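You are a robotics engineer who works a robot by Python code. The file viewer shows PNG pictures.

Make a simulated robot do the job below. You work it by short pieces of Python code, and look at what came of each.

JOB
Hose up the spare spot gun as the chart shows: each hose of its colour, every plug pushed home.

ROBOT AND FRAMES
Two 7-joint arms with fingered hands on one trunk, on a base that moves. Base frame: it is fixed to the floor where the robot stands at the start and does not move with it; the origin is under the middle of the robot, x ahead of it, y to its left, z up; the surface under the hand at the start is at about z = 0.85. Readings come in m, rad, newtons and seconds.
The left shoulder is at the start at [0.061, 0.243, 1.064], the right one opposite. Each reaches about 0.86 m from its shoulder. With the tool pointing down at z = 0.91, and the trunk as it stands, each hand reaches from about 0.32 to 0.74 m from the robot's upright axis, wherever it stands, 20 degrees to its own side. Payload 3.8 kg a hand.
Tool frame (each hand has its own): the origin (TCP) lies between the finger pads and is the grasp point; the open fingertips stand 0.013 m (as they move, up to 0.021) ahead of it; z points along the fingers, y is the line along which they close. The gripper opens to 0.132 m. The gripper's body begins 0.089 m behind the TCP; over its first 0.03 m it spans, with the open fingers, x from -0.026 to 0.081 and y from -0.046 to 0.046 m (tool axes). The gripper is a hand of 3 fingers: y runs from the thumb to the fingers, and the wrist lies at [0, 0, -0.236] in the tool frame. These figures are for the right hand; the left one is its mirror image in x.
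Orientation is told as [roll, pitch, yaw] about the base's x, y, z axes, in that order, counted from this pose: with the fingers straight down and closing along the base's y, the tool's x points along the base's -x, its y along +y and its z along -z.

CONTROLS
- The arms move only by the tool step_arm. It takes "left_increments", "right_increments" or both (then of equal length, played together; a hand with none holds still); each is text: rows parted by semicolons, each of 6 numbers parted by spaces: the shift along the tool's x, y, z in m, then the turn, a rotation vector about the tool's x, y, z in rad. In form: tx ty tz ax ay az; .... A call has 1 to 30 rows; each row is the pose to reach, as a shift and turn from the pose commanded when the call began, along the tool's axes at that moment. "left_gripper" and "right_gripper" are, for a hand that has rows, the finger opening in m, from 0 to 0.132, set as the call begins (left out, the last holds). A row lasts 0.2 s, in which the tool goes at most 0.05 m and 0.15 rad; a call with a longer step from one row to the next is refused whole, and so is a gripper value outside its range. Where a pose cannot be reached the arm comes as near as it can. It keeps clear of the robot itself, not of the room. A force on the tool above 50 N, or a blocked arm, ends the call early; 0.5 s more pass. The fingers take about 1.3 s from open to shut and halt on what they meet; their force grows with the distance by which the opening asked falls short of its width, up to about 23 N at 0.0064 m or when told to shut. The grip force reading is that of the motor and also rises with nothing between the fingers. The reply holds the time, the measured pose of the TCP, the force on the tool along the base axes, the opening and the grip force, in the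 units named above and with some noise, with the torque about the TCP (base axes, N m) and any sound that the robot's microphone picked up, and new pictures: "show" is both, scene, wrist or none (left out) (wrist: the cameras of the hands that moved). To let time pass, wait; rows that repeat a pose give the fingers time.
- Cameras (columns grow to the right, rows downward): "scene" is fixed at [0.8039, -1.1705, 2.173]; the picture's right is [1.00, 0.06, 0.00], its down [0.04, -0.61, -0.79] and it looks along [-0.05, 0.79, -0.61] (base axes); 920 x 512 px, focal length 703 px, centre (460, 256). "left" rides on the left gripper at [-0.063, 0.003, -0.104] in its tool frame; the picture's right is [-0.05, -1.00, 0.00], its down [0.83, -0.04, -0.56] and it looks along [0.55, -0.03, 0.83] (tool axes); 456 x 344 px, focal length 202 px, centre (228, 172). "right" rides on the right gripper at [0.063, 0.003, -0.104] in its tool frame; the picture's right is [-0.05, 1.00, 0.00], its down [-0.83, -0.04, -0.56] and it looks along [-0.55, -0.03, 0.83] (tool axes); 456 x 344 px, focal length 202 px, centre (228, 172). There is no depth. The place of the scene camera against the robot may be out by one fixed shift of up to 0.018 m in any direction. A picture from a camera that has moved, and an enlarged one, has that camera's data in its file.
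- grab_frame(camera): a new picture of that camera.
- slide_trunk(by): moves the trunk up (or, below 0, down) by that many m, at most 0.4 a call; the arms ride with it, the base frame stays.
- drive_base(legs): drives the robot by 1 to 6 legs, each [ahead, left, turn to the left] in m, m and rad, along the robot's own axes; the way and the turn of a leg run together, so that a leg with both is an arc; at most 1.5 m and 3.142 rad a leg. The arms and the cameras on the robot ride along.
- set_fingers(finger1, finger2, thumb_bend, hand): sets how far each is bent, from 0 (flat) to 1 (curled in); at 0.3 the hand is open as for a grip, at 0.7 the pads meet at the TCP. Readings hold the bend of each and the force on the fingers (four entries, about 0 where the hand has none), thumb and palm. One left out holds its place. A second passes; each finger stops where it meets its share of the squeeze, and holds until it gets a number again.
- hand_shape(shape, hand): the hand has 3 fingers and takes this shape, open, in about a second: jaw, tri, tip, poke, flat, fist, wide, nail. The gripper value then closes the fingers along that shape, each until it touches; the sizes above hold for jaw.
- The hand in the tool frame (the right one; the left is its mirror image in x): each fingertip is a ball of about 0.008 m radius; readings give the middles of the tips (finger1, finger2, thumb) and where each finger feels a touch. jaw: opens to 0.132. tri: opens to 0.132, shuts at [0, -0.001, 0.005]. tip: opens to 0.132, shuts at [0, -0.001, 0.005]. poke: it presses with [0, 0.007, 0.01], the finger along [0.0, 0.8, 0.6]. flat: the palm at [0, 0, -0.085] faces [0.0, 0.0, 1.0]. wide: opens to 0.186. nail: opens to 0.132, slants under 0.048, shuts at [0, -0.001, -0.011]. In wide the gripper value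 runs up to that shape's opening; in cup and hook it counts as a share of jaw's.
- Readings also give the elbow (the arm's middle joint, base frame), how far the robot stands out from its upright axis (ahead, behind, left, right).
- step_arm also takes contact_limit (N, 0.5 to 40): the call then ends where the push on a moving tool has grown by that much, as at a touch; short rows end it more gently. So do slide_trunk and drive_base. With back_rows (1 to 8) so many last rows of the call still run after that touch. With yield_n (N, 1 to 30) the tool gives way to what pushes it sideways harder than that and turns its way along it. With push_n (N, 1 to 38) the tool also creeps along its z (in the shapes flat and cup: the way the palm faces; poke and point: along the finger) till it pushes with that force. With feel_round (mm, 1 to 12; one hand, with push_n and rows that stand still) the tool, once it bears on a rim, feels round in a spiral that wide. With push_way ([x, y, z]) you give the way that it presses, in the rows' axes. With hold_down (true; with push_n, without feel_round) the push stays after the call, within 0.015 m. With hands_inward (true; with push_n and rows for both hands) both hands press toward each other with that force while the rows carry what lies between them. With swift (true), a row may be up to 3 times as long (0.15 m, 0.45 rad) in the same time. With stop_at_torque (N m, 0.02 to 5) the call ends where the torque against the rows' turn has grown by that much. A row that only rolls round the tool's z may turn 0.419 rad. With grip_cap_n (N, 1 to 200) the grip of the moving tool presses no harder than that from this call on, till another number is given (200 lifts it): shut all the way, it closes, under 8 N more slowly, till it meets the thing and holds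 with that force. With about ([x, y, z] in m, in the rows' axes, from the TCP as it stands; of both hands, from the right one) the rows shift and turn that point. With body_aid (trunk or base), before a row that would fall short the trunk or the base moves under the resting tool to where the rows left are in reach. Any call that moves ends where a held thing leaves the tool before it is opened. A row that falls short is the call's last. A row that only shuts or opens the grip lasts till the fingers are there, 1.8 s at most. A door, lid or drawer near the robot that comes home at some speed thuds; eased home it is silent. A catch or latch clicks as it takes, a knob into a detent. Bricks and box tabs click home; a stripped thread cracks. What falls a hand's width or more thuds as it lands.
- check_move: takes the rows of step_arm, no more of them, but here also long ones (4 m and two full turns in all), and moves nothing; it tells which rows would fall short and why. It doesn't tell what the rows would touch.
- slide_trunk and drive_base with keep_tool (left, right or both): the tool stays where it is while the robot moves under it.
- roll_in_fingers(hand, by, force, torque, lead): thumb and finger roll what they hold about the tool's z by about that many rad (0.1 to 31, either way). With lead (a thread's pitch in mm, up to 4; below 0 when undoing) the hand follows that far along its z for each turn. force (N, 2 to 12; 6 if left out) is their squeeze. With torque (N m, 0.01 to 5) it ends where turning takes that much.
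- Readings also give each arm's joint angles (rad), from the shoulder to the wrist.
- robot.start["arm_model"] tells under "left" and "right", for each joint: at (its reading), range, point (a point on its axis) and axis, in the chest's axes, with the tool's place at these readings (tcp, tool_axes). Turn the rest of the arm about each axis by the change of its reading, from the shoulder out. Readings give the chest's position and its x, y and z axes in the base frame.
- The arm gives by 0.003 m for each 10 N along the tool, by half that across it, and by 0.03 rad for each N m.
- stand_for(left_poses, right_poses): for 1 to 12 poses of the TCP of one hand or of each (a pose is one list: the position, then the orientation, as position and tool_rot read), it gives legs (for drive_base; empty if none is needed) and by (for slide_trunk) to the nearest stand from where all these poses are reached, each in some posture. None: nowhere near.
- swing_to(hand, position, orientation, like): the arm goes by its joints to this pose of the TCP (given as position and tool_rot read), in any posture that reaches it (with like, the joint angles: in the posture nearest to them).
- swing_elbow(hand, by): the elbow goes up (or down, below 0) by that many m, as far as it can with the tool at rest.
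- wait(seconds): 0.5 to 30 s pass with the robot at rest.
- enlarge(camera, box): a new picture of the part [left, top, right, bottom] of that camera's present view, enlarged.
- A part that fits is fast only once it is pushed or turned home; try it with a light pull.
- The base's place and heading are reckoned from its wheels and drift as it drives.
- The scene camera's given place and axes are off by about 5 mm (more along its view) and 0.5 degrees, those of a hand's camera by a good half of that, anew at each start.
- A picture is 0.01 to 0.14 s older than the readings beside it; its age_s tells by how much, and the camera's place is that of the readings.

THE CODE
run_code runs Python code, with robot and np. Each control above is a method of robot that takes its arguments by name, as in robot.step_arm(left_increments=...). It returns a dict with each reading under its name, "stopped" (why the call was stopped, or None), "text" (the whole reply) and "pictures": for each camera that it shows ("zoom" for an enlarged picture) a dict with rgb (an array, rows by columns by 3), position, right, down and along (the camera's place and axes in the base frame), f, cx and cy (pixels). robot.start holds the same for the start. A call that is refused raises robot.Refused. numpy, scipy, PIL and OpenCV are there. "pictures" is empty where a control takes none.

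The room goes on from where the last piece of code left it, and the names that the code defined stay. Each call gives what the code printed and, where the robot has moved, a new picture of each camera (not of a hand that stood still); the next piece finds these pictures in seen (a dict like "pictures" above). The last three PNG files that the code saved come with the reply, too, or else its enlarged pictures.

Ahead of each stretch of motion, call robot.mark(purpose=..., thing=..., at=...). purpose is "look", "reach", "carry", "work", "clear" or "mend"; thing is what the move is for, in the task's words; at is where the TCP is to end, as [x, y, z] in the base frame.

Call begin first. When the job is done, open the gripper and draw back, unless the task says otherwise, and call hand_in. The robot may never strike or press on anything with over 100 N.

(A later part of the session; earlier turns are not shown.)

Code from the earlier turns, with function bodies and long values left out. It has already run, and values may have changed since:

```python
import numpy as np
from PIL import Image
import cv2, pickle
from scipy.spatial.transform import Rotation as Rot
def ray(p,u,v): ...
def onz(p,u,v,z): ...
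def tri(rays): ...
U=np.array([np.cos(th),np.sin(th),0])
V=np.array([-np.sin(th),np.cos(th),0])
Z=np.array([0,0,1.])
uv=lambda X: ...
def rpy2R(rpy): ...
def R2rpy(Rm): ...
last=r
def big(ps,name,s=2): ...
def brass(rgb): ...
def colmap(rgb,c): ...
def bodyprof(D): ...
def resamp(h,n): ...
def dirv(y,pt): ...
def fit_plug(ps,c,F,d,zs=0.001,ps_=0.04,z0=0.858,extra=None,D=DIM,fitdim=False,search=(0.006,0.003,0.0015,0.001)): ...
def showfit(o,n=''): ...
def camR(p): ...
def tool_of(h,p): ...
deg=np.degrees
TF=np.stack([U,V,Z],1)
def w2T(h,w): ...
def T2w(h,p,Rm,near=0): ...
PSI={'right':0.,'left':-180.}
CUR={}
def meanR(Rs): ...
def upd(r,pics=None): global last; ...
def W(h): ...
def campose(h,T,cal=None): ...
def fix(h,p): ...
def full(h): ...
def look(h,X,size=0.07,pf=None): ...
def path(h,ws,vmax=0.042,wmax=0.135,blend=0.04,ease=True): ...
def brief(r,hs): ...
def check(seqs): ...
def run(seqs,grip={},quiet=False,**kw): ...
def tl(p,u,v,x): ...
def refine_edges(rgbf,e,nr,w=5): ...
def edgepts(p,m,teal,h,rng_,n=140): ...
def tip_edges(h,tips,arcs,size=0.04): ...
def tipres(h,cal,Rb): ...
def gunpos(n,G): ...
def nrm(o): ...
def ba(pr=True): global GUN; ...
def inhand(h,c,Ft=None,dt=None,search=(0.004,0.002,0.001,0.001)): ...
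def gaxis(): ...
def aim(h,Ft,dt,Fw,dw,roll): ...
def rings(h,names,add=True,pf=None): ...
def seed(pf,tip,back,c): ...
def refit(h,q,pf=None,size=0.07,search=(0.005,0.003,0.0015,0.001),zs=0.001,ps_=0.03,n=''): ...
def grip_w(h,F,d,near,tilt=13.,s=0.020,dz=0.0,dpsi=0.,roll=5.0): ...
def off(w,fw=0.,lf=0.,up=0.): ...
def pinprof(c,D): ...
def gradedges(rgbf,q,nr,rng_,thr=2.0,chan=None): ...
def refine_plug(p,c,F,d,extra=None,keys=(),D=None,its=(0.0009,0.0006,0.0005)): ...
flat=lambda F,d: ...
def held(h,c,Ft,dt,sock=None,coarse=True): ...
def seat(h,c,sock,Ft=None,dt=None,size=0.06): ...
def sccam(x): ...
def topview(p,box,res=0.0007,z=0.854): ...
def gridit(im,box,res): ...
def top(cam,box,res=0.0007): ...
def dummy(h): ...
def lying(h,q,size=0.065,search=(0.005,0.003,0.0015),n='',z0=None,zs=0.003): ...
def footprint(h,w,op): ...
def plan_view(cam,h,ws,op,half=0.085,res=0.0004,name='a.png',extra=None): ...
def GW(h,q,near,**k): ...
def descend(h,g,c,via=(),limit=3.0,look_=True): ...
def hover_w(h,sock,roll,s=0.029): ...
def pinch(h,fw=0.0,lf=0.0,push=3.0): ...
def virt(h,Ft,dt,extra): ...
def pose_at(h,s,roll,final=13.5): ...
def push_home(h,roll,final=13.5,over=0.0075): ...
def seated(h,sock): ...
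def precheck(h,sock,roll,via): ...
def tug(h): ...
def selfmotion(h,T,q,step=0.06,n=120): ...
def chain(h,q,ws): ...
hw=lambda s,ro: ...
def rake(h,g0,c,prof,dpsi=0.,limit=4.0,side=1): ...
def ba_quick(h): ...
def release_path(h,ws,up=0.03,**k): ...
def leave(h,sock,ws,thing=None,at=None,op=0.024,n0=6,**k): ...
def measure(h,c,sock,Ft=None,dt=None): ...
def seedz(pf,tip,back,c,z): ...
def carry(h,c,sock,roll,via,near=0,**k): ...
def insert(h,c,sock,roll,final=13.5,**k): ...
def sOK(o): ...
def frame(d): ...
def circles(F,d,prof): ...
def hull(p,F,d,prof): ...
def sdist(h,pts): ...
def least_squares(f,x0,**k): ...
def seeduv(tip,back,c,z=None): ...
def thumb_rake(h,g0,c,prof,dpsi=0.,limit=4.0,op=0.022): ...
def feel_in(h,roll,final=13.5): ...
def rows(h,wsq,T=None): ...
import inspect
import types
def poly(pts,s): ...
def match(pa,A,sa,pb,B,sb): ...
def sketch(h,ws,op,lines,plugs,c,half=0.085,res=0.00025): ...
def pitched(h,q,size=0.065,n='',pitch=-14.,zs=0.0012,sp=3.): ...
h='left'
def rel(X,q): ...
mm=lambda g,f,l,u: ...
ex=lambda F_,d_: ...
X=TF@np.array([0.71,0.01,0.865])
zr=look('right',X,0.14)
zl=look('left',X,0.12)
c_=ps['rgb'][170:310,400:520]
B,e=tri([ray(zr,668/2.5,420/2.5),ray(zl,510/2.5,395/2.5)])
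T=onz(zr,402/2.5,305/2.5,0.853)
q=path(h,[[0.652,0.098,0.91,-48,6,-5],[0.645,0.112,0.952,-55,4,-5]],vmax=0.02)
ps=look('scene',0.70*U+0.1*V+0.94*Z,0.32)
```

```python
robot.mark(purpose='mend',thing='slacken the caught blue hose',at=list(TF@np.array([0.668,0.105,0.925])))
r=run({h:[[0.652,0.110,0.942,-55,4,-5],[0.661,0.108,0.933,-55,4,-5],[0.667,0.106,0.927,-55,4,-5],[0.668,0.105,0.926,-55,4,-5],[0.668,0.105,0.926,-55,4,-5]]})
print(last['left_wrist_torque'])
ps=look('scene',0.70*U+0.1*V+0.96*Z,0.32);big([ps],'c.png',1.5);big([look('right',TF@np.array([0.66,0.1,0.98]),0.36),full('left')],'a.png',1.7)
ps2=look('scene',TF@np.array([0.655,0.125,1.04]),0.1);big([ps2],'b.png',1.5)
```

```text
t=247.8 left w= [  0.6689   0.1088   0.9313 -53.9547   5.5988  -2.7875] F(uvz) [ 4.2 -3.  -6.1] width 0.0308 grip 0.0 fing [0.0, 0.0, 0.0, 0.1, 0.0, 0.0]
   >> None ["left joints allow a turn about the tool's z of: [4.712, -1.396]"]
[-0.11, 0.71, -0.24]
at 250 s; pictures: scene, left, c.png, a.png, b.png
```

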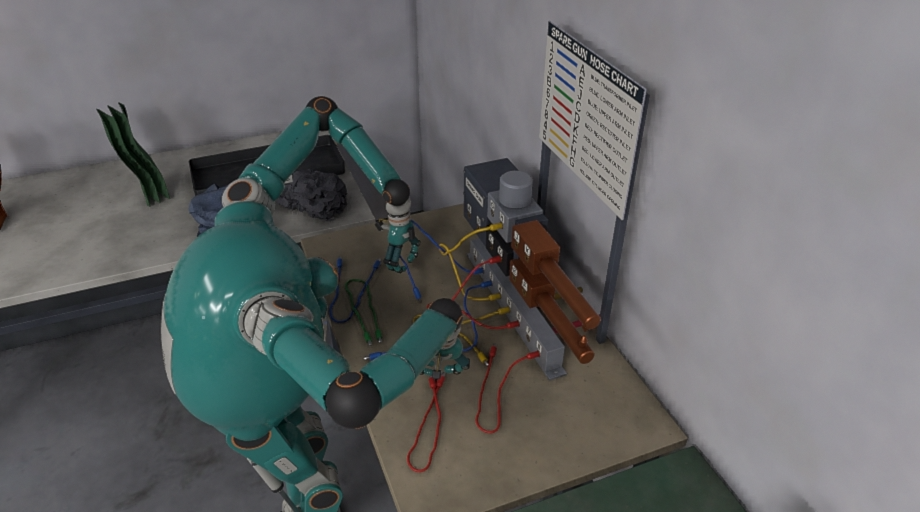

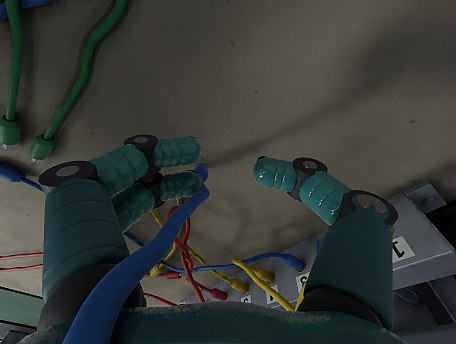

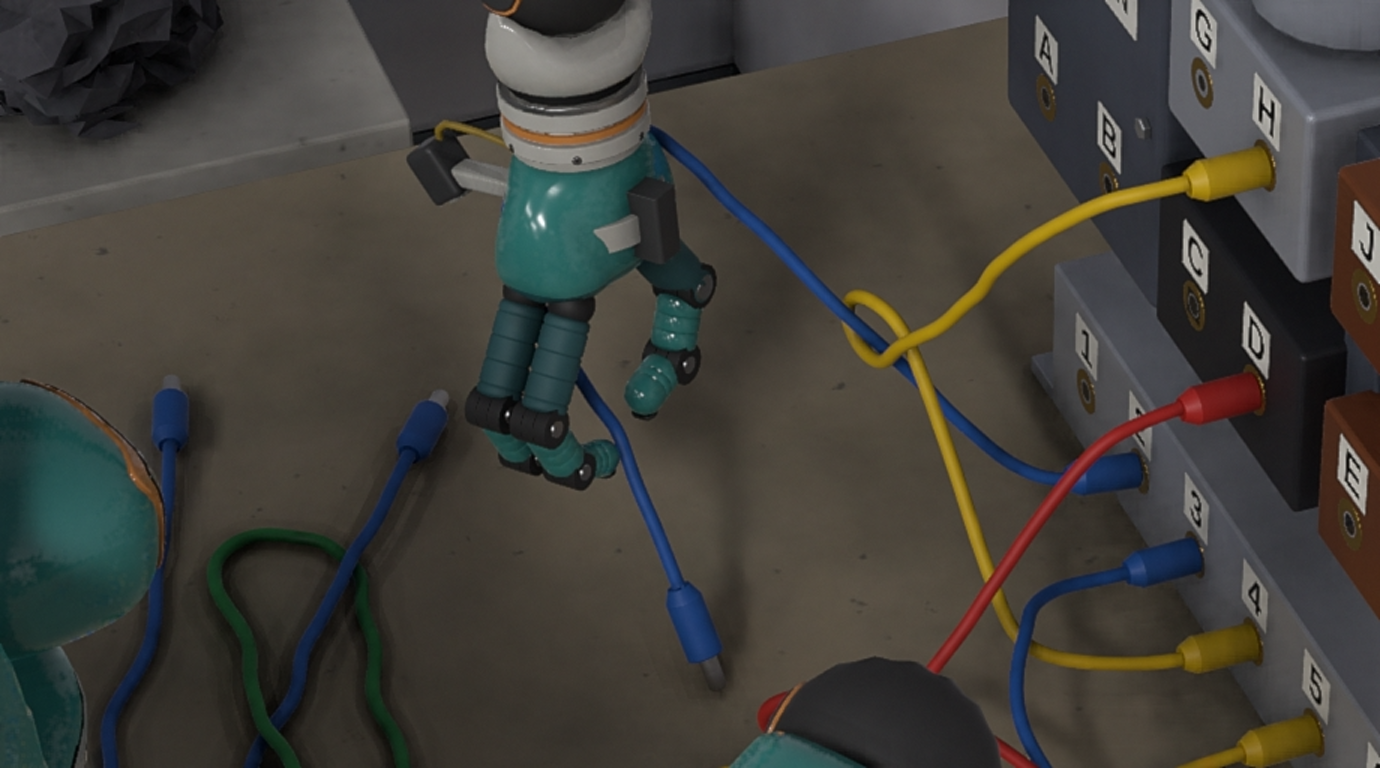

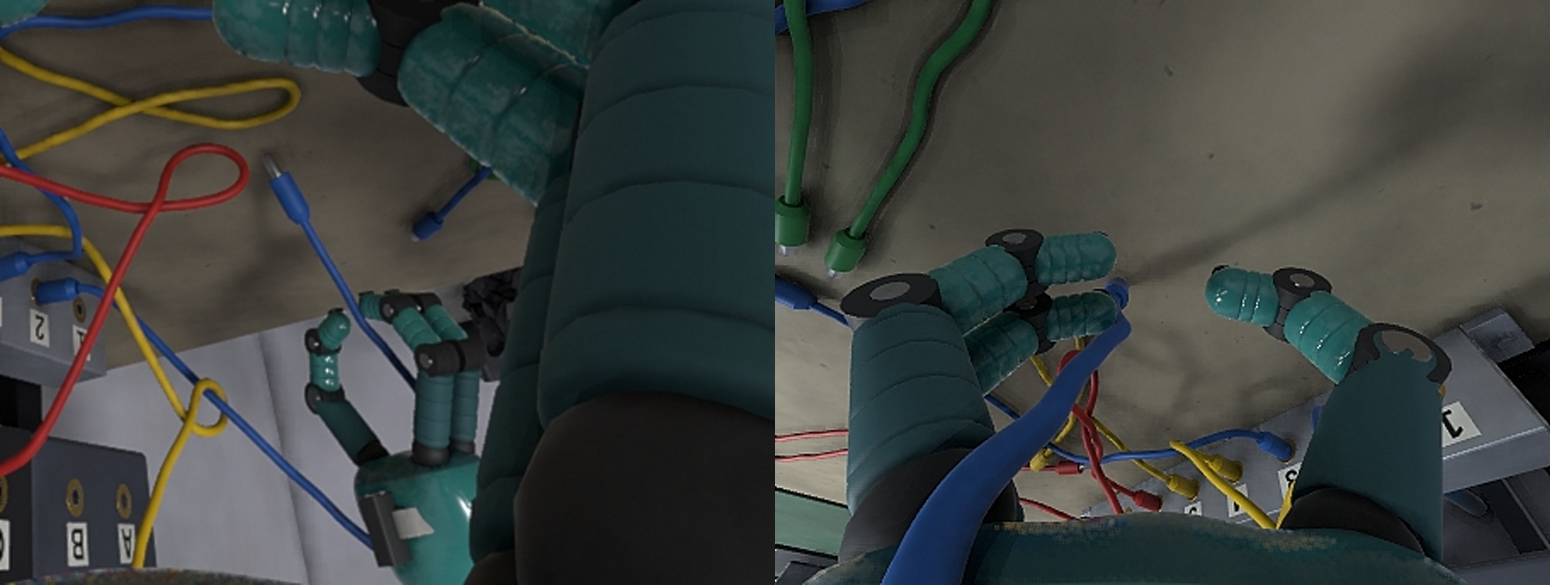

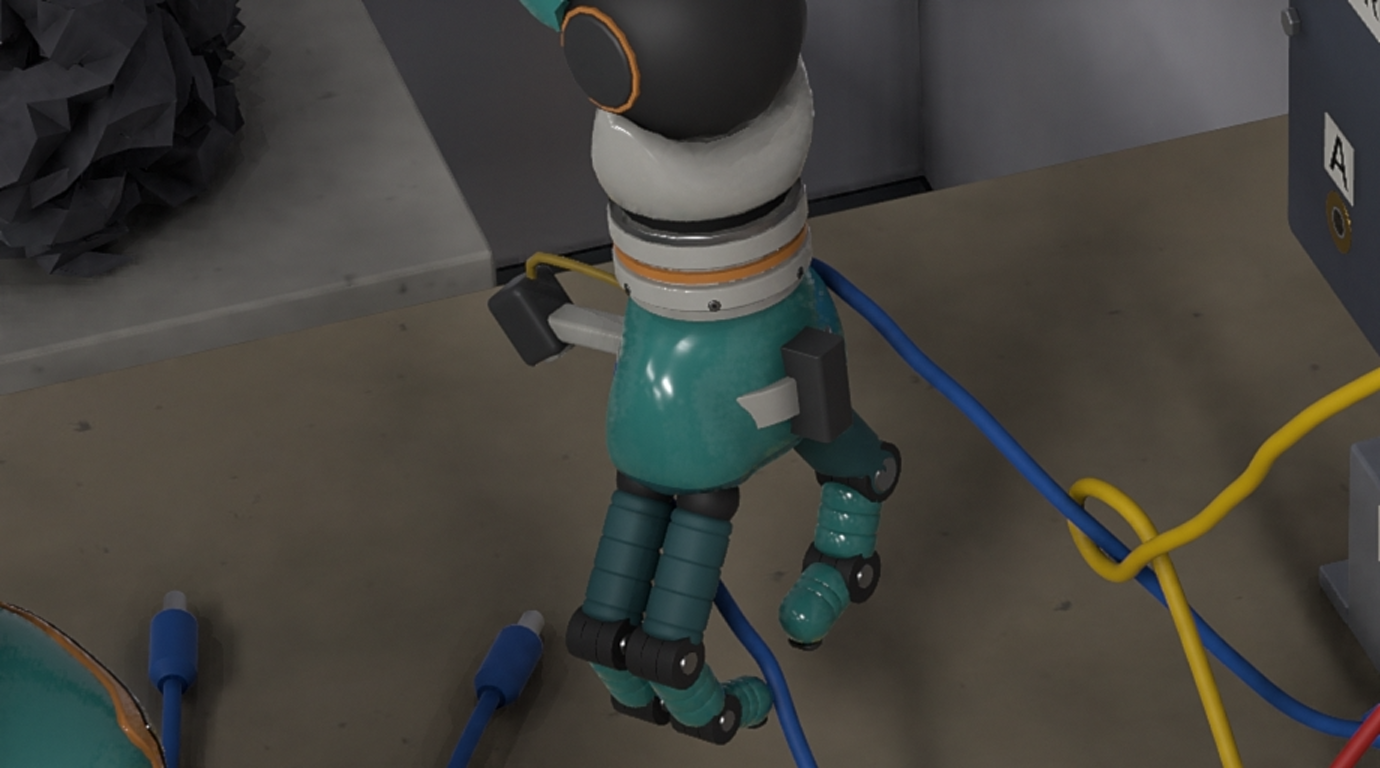

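```python
from scipy.spatial.transform import Slerp
nv=lambda a:np.array(a,float)/np.linalg.norm(a)
ROOT=np.array([-0.028,0,-0.125])
def byroot(R,z,b):
    z=nv(z);b=np.array(b,float);b=nv(b-(b@z)*z);x=-b;M=TF@np.c_[x,np.cross(z,x),z];return TF@np.array(R,float)-M@ROOT,M
def through(h,Ts,ns):
    Ts=[CUR[h]]+Ts;Rs=np.array([p+M@ROOT for p,M in Ts]);sl=Slerp(np.arange(len(Ts)),Rot.from_matrix([M for p,M in Ts]));out=[];ps_=PSI[h]
    for i,n in enumerate(ns):
        for k in range(1,n+1):
            t=i+k/n;M=sl(t).as_matrix();R=Rs[i]+(Rs[i+1]-Rs[i])*k/n;w=T2w(h,R-M@ROOT,M,ps_);ps_=w[3];out.append(w)
    return np.array(out)
print(uv(CUR[h][0]+CUR[h][1]@ROOT),TF.T@CUR[h][1])
Ts=[byroot((0.652,0.085,1.05),(0.0,-0.45,-0.89),(-0.1,0.9,-0.45)),byroot((0.66,0.01,1.04),(-0.1,-0.75,-0.65),(0.15,0.65,-0.75)),byroot((0.685,-0.085,1.02),(-0.25,-0.83,-0.5),(0.45,0.355,-0.82)),byroot((0.69,-0.10,1.012),(-0.25,-0.83,-0.5),(0.95,-0.15,-0.25))]
q=through(h,Ts,[6,6,6,8]);S2=np.array([0.857,0.063,0.885])
for w in q[1::2]:
    p,M=w2T(h,w);print(np.round(w,3),'root dist %.3f'%np.linalg.norm(uv(p+M@ROOT)-S2))
qr=path('right',[[0.60,-0.49,1.03,70,15,5]]);qr=np.r_[qr,np.repeat(qr[-1:],len(q)-len(qr),0)]
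print(check({h:q,'right':qr})['text'])
```

```text
[0.6501 0.1447 1.0529] [[ 0.5895 -0.8076  0.0183]
 [-0.8019 -0.5877 -0.1074]
 [ 0.0974  0.0486 -0.9941]]
[  0.667   0.072   0.936 -64.262  12.61   -3.987] root dist 0.272
[  0.662   0.037   0.943 -74.645  19.727  -3.91 ] root dist 0.268
[  0.655   0.004   0.951 -84.932  26.709  -2.558] root dist 0.264
[  0.652  -0.034   0.959 -90.152  34.38   -1.465] root dist 0.259
[  0.648  -0.069   0.969 -95.178  41.918   0.309] root dist 0.256
[  0.643  -0.102   0.98  -99.933  49.28    2.72 ] root dist 0.256
[   0.643   -0.136    0.98  -105.681   52.795    7.015] root dist 0.254
[   0.642   -0.168    0.981 -111.224   55.899   11.634] root dist 0.257
[   0.641   -0.199    0.98  -116.616   58.589   16.524] root dist 0.264
[   0.637   -0.199    0.976 -124.585   55.554   27.951] root dist 0.264
[   0.634   -0.2      0.97  -134.407   50.116   38.813] root dist 0.265
[   0.632   -0.2      0.964 -147.568   40.971   48.567] root dist 0.265
[   0.632   -0.2      0.956 -166.152   26.173   56.17 ] root dist 0.266
every row is in reach
left fingertips at the last pose, as now bent (base frame): [[0.661, 0.114, 0.944], [0.638, 0.107, 0.949], [0.665, 0.091, 0.986]]
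right fingertips at the last pose, as now bent (base frame): [[0.734, -0.202, 1.04], [0.733, -0.179, 1.046], [0.772, -0.187, 1.041]]
at 252 s; pictures: scene
```

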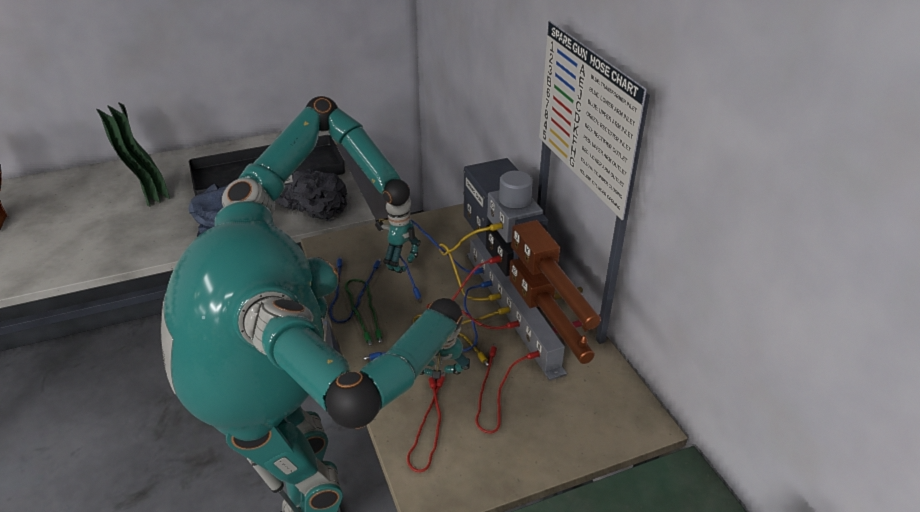

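```python
robot.mark(purpose='mend',thing='free the blue hose from the camera bracket',at=list(w2T(h,q[-1])[0]))
w0=W(h);qa=np.r_[[w0+(q[0]-w0)*0.15,w0+(q[0]-w0)*0.5],q[:17],[q[17]*0.8+q[16]*0.2],q[17:18]]
r=run({h:qa,'right':qr[:len(qa)]},{h:0.0})
ps=look('scene',0.69*U-0.08*V+0.97*Z,0.36);big([ps],'c.png',1.5);big([look('right',TF@np.array([0.67,-0.12,0.97]),0.36),full('left')],'a.png',1.7)
```

```text
t=257.1 left w= [   0.6445   -0.1964    0.9853 -115.9156   58.2946   18.3256] F(uvz) [ 0.8  1.  -1.3] width 0.0001 grip 22.9 fing [0.0, 0.0, 0.0, 0.0, 0.0, 0.1]
t=257.1 right w= [ 0.5965 -0.4883  1.03   69.9646 14.8381  4.8689] F(uvz) [ 0.6 -0.1 -0.9] width 0.0225 grip 0.1 fing [0.0, 0.0, 0.0, 0.0, 0.0, 0.0]
   >> None ["left joints allow a turn about the tool's z of: [3.491, -4.363]", "right joints allow a turn about the tool's z of: [5.585, -0.349]"]
at 257 s; pictures: scene, right, left, c.png, a.png
```

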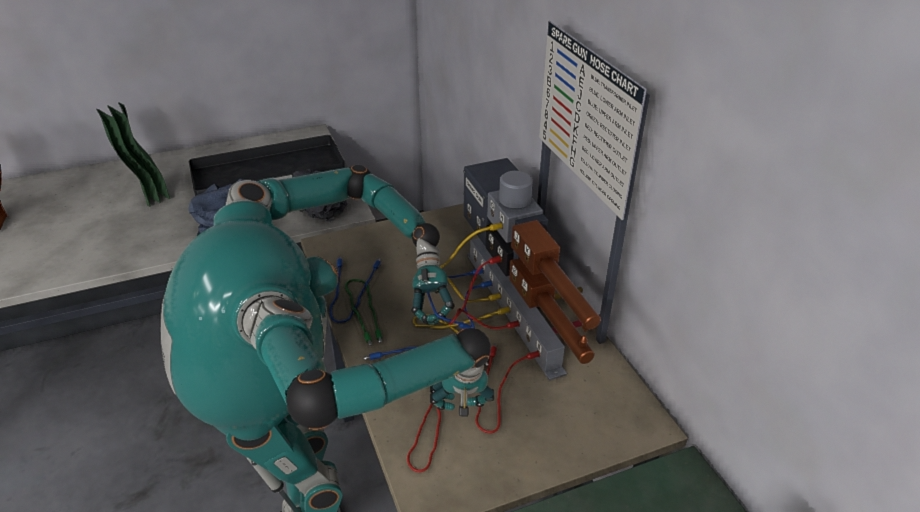

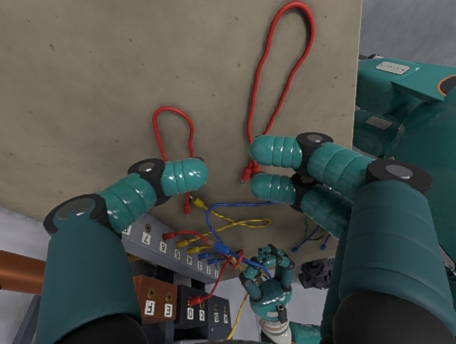

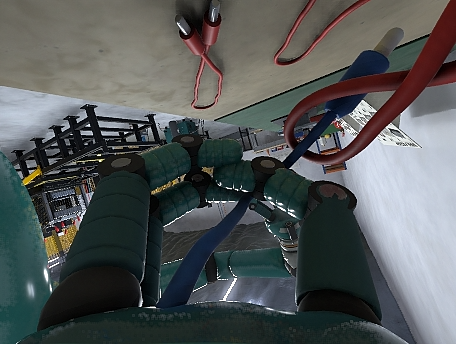

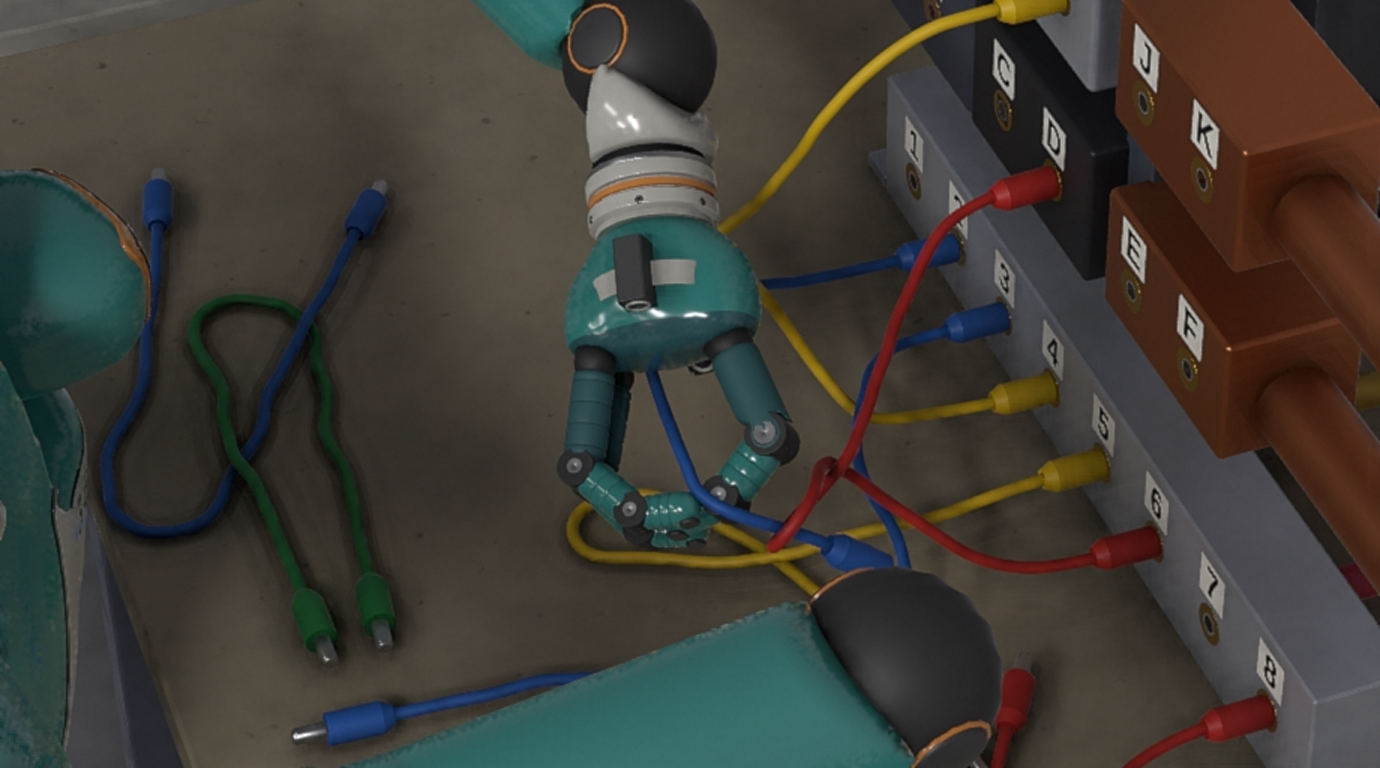

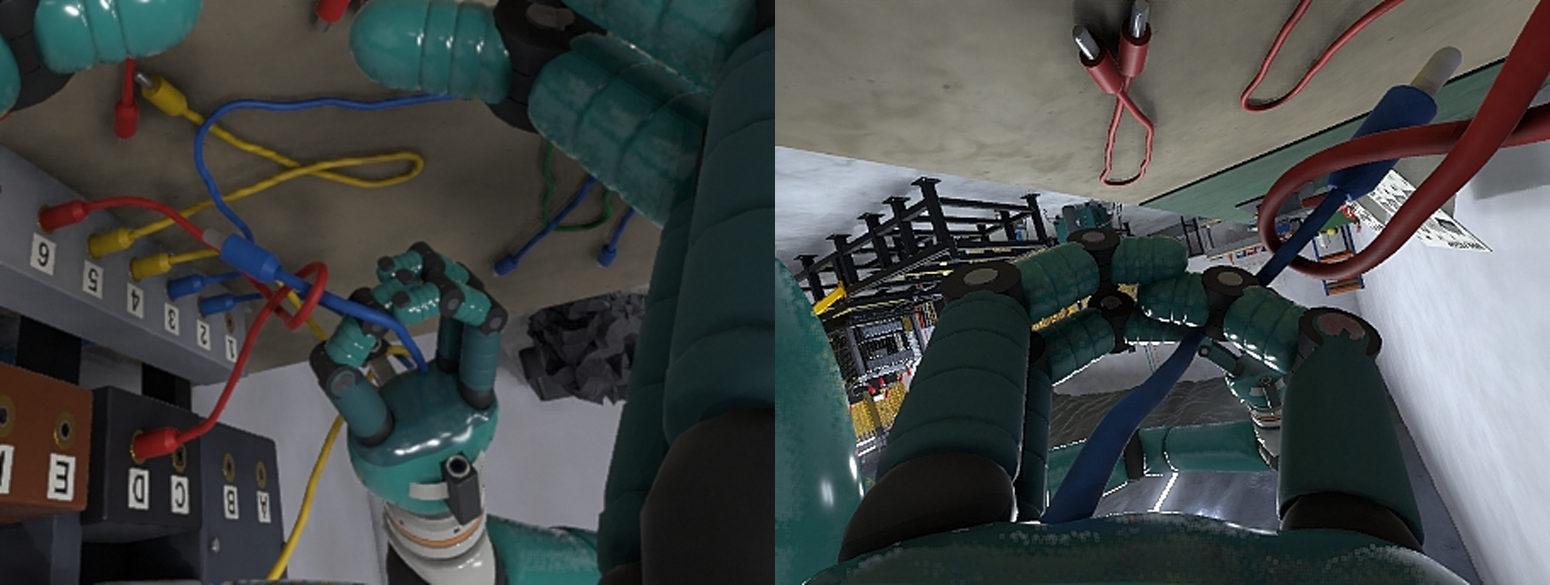

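```python
X=TF@np.array([0.70,-0.11,0.98]);zr=look('right',X,0.2);big([zr],'a.png',2.8);ps=look('scene',TF@np.array([0.70,-0.13,0.96]),0.2);big([ps],'c.png',1.5);pl=full('left');big([np.clip(pl['rgb']*1.4,0,255).astype(np.uint8)],'b.png',3)
```

```text
at 257 s; pictures: a.png, c.png, b.png
```

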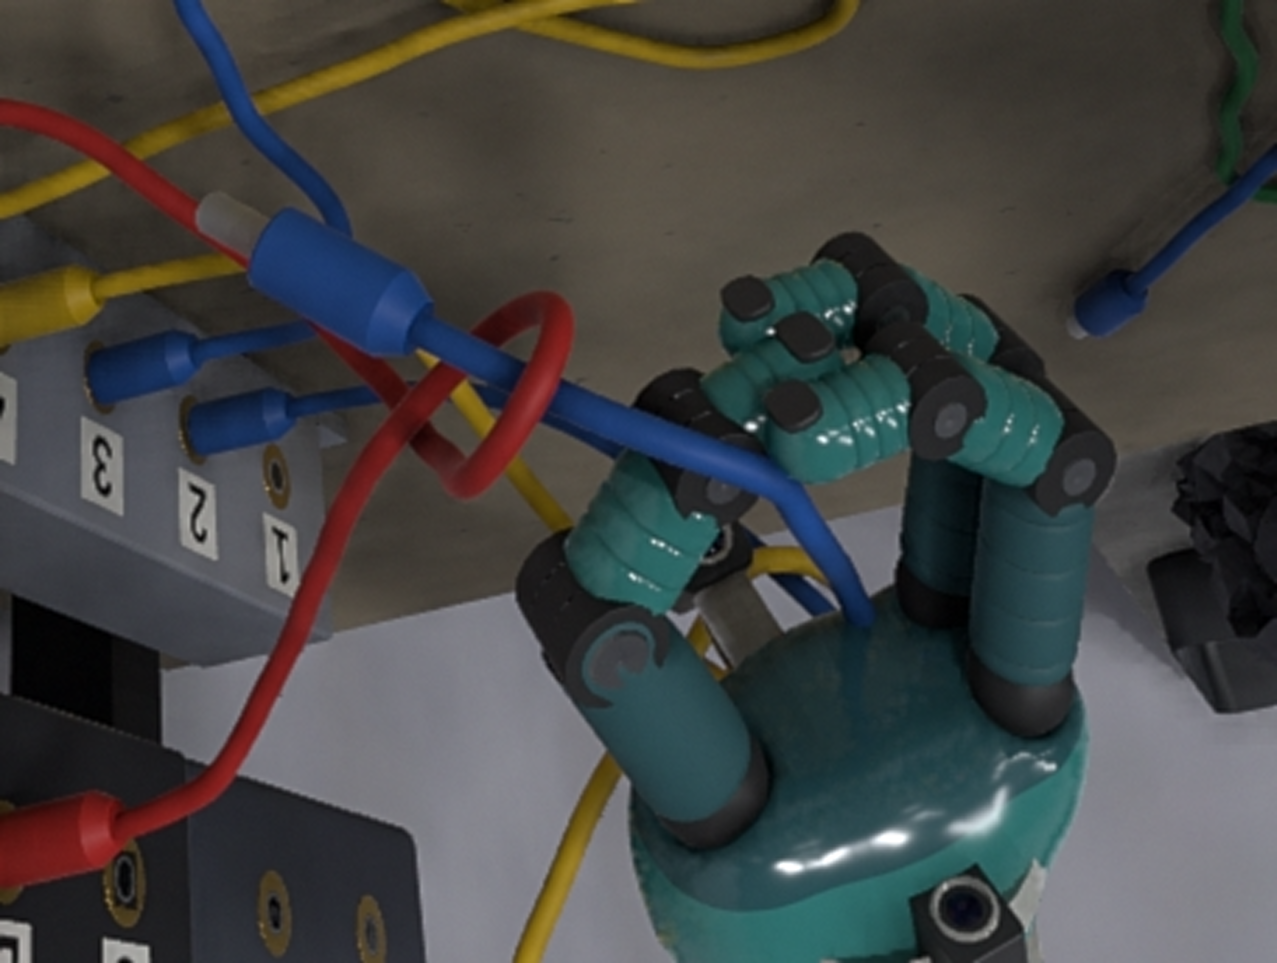

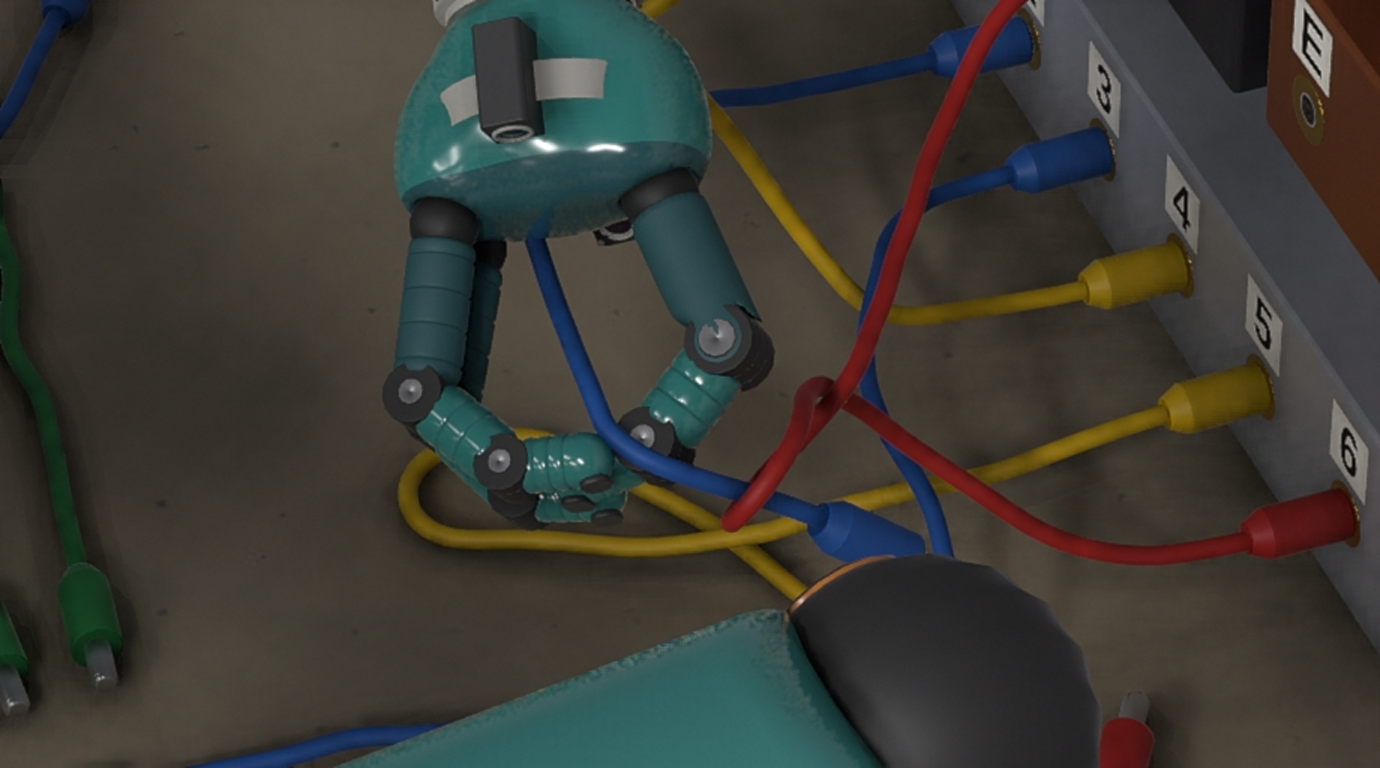

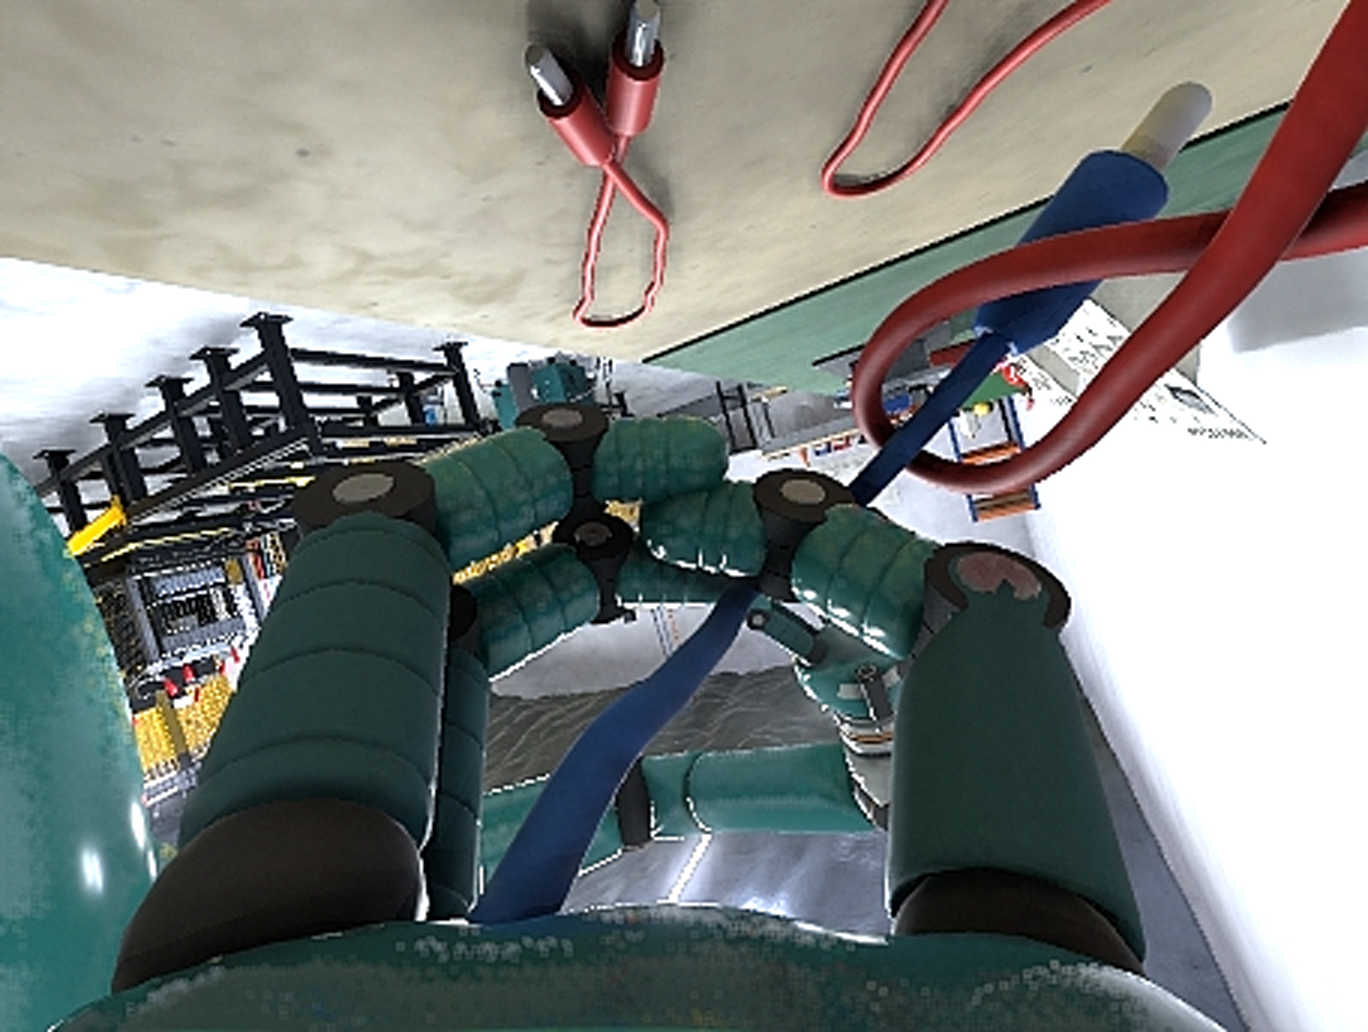

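```python
R0=uv(CUR[h][0]+CUR[h][1]@ROOT);M0=TF.T@CUR[h][1];Rz=Rot.from_euler('z',-34,degrees=True).as_matrix();M1=Rz@M0
q=through(h,[byroot(R0+[-0.022,0.0,0.022],M1[:,2],-M1[:,0])],[10]);print(R0,q[-1]);t=check({h:q})['text'];print(t[:150])
if t.startswith('every'):
    robot.mark(purpose='mend',thing='draw the blue plug out of the red loop',at=list(w2T(h,q[-1])[0]))
    r=run({h:q},contact_limit=6.0)
ps=look('scene',0.67*U-0.08*V+0.97*Z,0.36);big([ps],'c.png',1.5);big([look('right',TF@np.array([0.66,-0.1,0.97]),0.3),full('left')],'a.png',1.7)
```

```text
[ 0.6855 -0.0818  1.025 ] [   0.5654   -0.1538    1.0073 -149.9156   58.2946   18.3256]
every row is in reach
left fingertips at the last pose, as now bent (base frame): [[0.586, 0.113, 1.002], [0.579, 0.106, 1.025], [0.582, 0.111, 1.014]
Traceback (most recent call last):
  File "code113", line 5, in <module>
    r=run({h:q},contact_limit=6.0)
  File "code19", line 74, in run
    upd(r)
    ~~~^^^
  File "code19", line 25, in upd
    CUR[h]=(np.mean(ps,0),meanR(Rs));PSI[h]=T2w(h,*CUR[h],PSI[h])[3]
                          ~~~~~^^^^
  File "code19", line 15, in meanR
    def meanR(Rs):return Rot.from_matrix(np.array(Rs)).mean().as_matrix()
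                                         ~~~~~~~~^^^^
ValueError: setting an array element with a sequence. The requested array has an inhomogeneous shape after 2 dimensions. The detected shape was (3, 3) + inhomogeneous part.
at 261 s; pictures: scene, left
```

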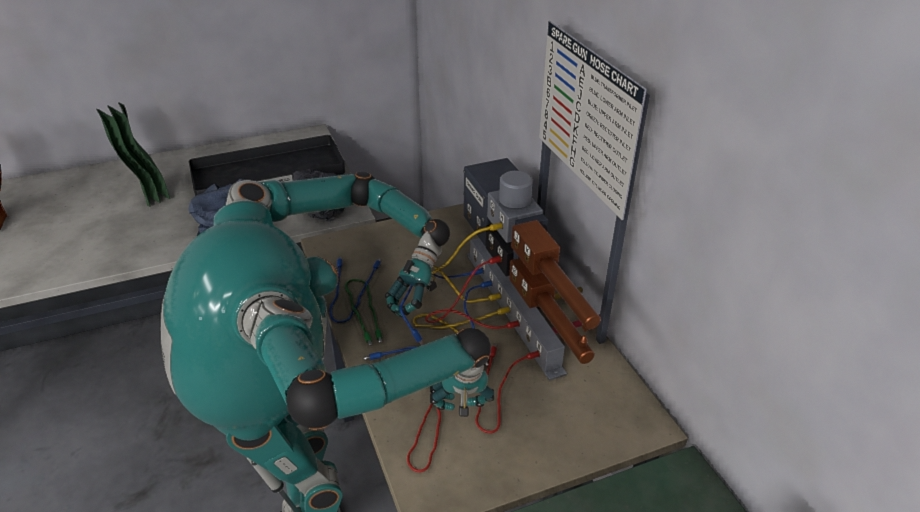

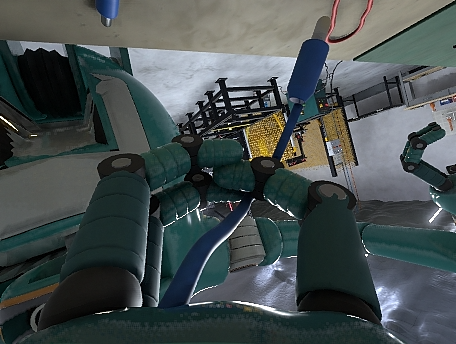

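```python
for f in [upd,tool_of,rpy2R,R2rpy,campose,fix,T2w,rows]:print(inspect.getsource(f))
import dis
used=set()
def names(co):
    s={i.argval for i in dis.get_instructions(co) if i.opname=='LOAD_GLOBAL'}
    for c_ in co.co_consts:
        if hasattr(c_,'co_code'):s|=names(c_)
    return s
for k,v in list(globals().items()):
    if isinstance(v,types.FunctionType) and v.__globals__ is globals():
        nn=[x for x in names(v.__code__) if x in globals() and not callable(globals()[x]) and not isinstance(globals()[x],types.ModuleType)]
        for x in nn:used.add(x)
        if 'R0' in nn or 'M0' in nn or 'Rz' in nn or 'M1' in nn:print(k,nn)
print(sorted(used))
```

```text
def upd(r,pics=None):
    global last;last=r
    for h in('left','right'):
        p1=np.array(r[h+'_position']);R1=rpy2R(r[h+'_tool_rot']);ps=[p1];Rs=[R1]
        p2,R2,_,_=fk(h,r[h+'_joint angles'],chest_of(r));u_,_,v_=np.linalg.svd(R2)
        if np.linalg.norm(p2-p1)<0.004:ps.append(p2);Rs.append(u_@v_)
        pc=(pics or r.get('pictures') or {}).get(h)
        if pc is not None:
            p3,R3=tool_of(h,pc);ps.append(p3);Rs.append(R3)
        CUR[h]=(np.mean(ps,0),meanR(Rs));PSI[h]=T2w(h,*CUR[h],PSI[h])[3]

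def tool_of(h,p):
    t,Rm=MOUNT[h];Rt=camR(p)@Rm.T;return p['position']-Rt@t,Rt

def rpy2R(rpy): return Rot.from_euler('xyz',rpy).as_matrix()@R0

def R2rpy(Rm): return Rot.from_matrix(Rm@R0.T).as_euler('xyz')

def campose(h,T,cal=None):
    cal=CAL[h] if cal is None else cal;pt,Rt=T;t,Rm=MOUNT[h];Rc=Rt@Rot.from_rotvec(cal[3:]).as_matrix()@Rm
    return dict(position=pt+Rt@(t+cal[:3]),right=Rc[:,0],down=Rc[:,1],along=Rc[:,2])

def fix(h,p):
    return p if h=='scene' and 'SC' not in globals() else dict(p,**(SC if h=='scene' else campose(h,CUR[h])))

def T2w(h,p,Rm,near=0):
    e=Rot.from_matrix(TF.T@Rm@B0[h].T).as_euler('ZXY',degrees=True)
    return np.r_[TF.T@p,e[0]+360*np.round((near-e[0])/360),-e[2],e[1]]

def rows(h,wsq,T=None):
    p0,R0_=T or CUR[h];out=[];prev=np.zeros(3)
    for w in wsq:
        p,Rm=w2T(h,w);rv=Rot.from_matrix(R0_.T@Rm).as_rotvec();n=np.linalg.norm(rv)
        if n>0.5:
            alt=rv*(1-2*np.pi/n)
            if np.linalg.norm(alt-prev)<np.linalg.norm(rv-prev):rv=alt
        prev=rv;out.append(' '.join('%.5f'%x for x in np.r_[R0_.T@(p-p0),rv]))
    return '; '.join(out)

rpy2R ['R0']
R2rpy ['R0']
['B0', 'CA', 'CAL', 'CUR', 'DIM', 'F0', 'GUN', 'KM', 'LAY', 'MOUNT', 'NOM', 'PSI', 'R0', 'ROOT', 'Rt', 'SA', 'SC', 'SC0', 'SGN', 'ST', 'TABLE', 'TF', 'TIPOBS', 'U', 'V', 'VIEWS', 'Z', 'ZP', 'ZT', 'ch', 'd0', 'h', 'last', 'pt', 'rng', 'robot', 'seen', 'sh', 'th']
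at 261 s; pictures: none, as the robot has not moved
```

```python
R0=np.diag([-1.,1,-1]);PSI['left']=-150;upd(last);brief(last,['left','right'])
ps=look('scene',0.67*U-0.08*V+0.97*Z,0.36);big([ps],'c.png',1.5);zr=look('right',TF@np.array([0.66,-0.07,0.97]),0.3);big([zr],'a.png',2.8);pl=full('left');big([pl],'b.png',2.5)
```

```text
t=261.3 left w= [   0.562    -0.1544    1.0062 -150.2698   58.0289   18.1242] F(uvz) [ 0.6  0.4 -0.7] width 0.0001 grip 23.5 fing [0.0, 0.0, 0.0, 0.1, 0.0, 0.0]
t=261.3 right w= [ 0.5963 -0.4882  1.0306 69.9613 14.8539  4.8544] F(uvz) [-0.4 -0.7  0. ] width 0.0225 grip 0.1 fing [0.0, 0.0, 0.1, 0.1, 0.1, 0.0]
   >> None ["left joints allow a turn about the tool's z of: [3.142, -4.189]"]
at 263 s; pictures: c.png, a.png, b.png
```

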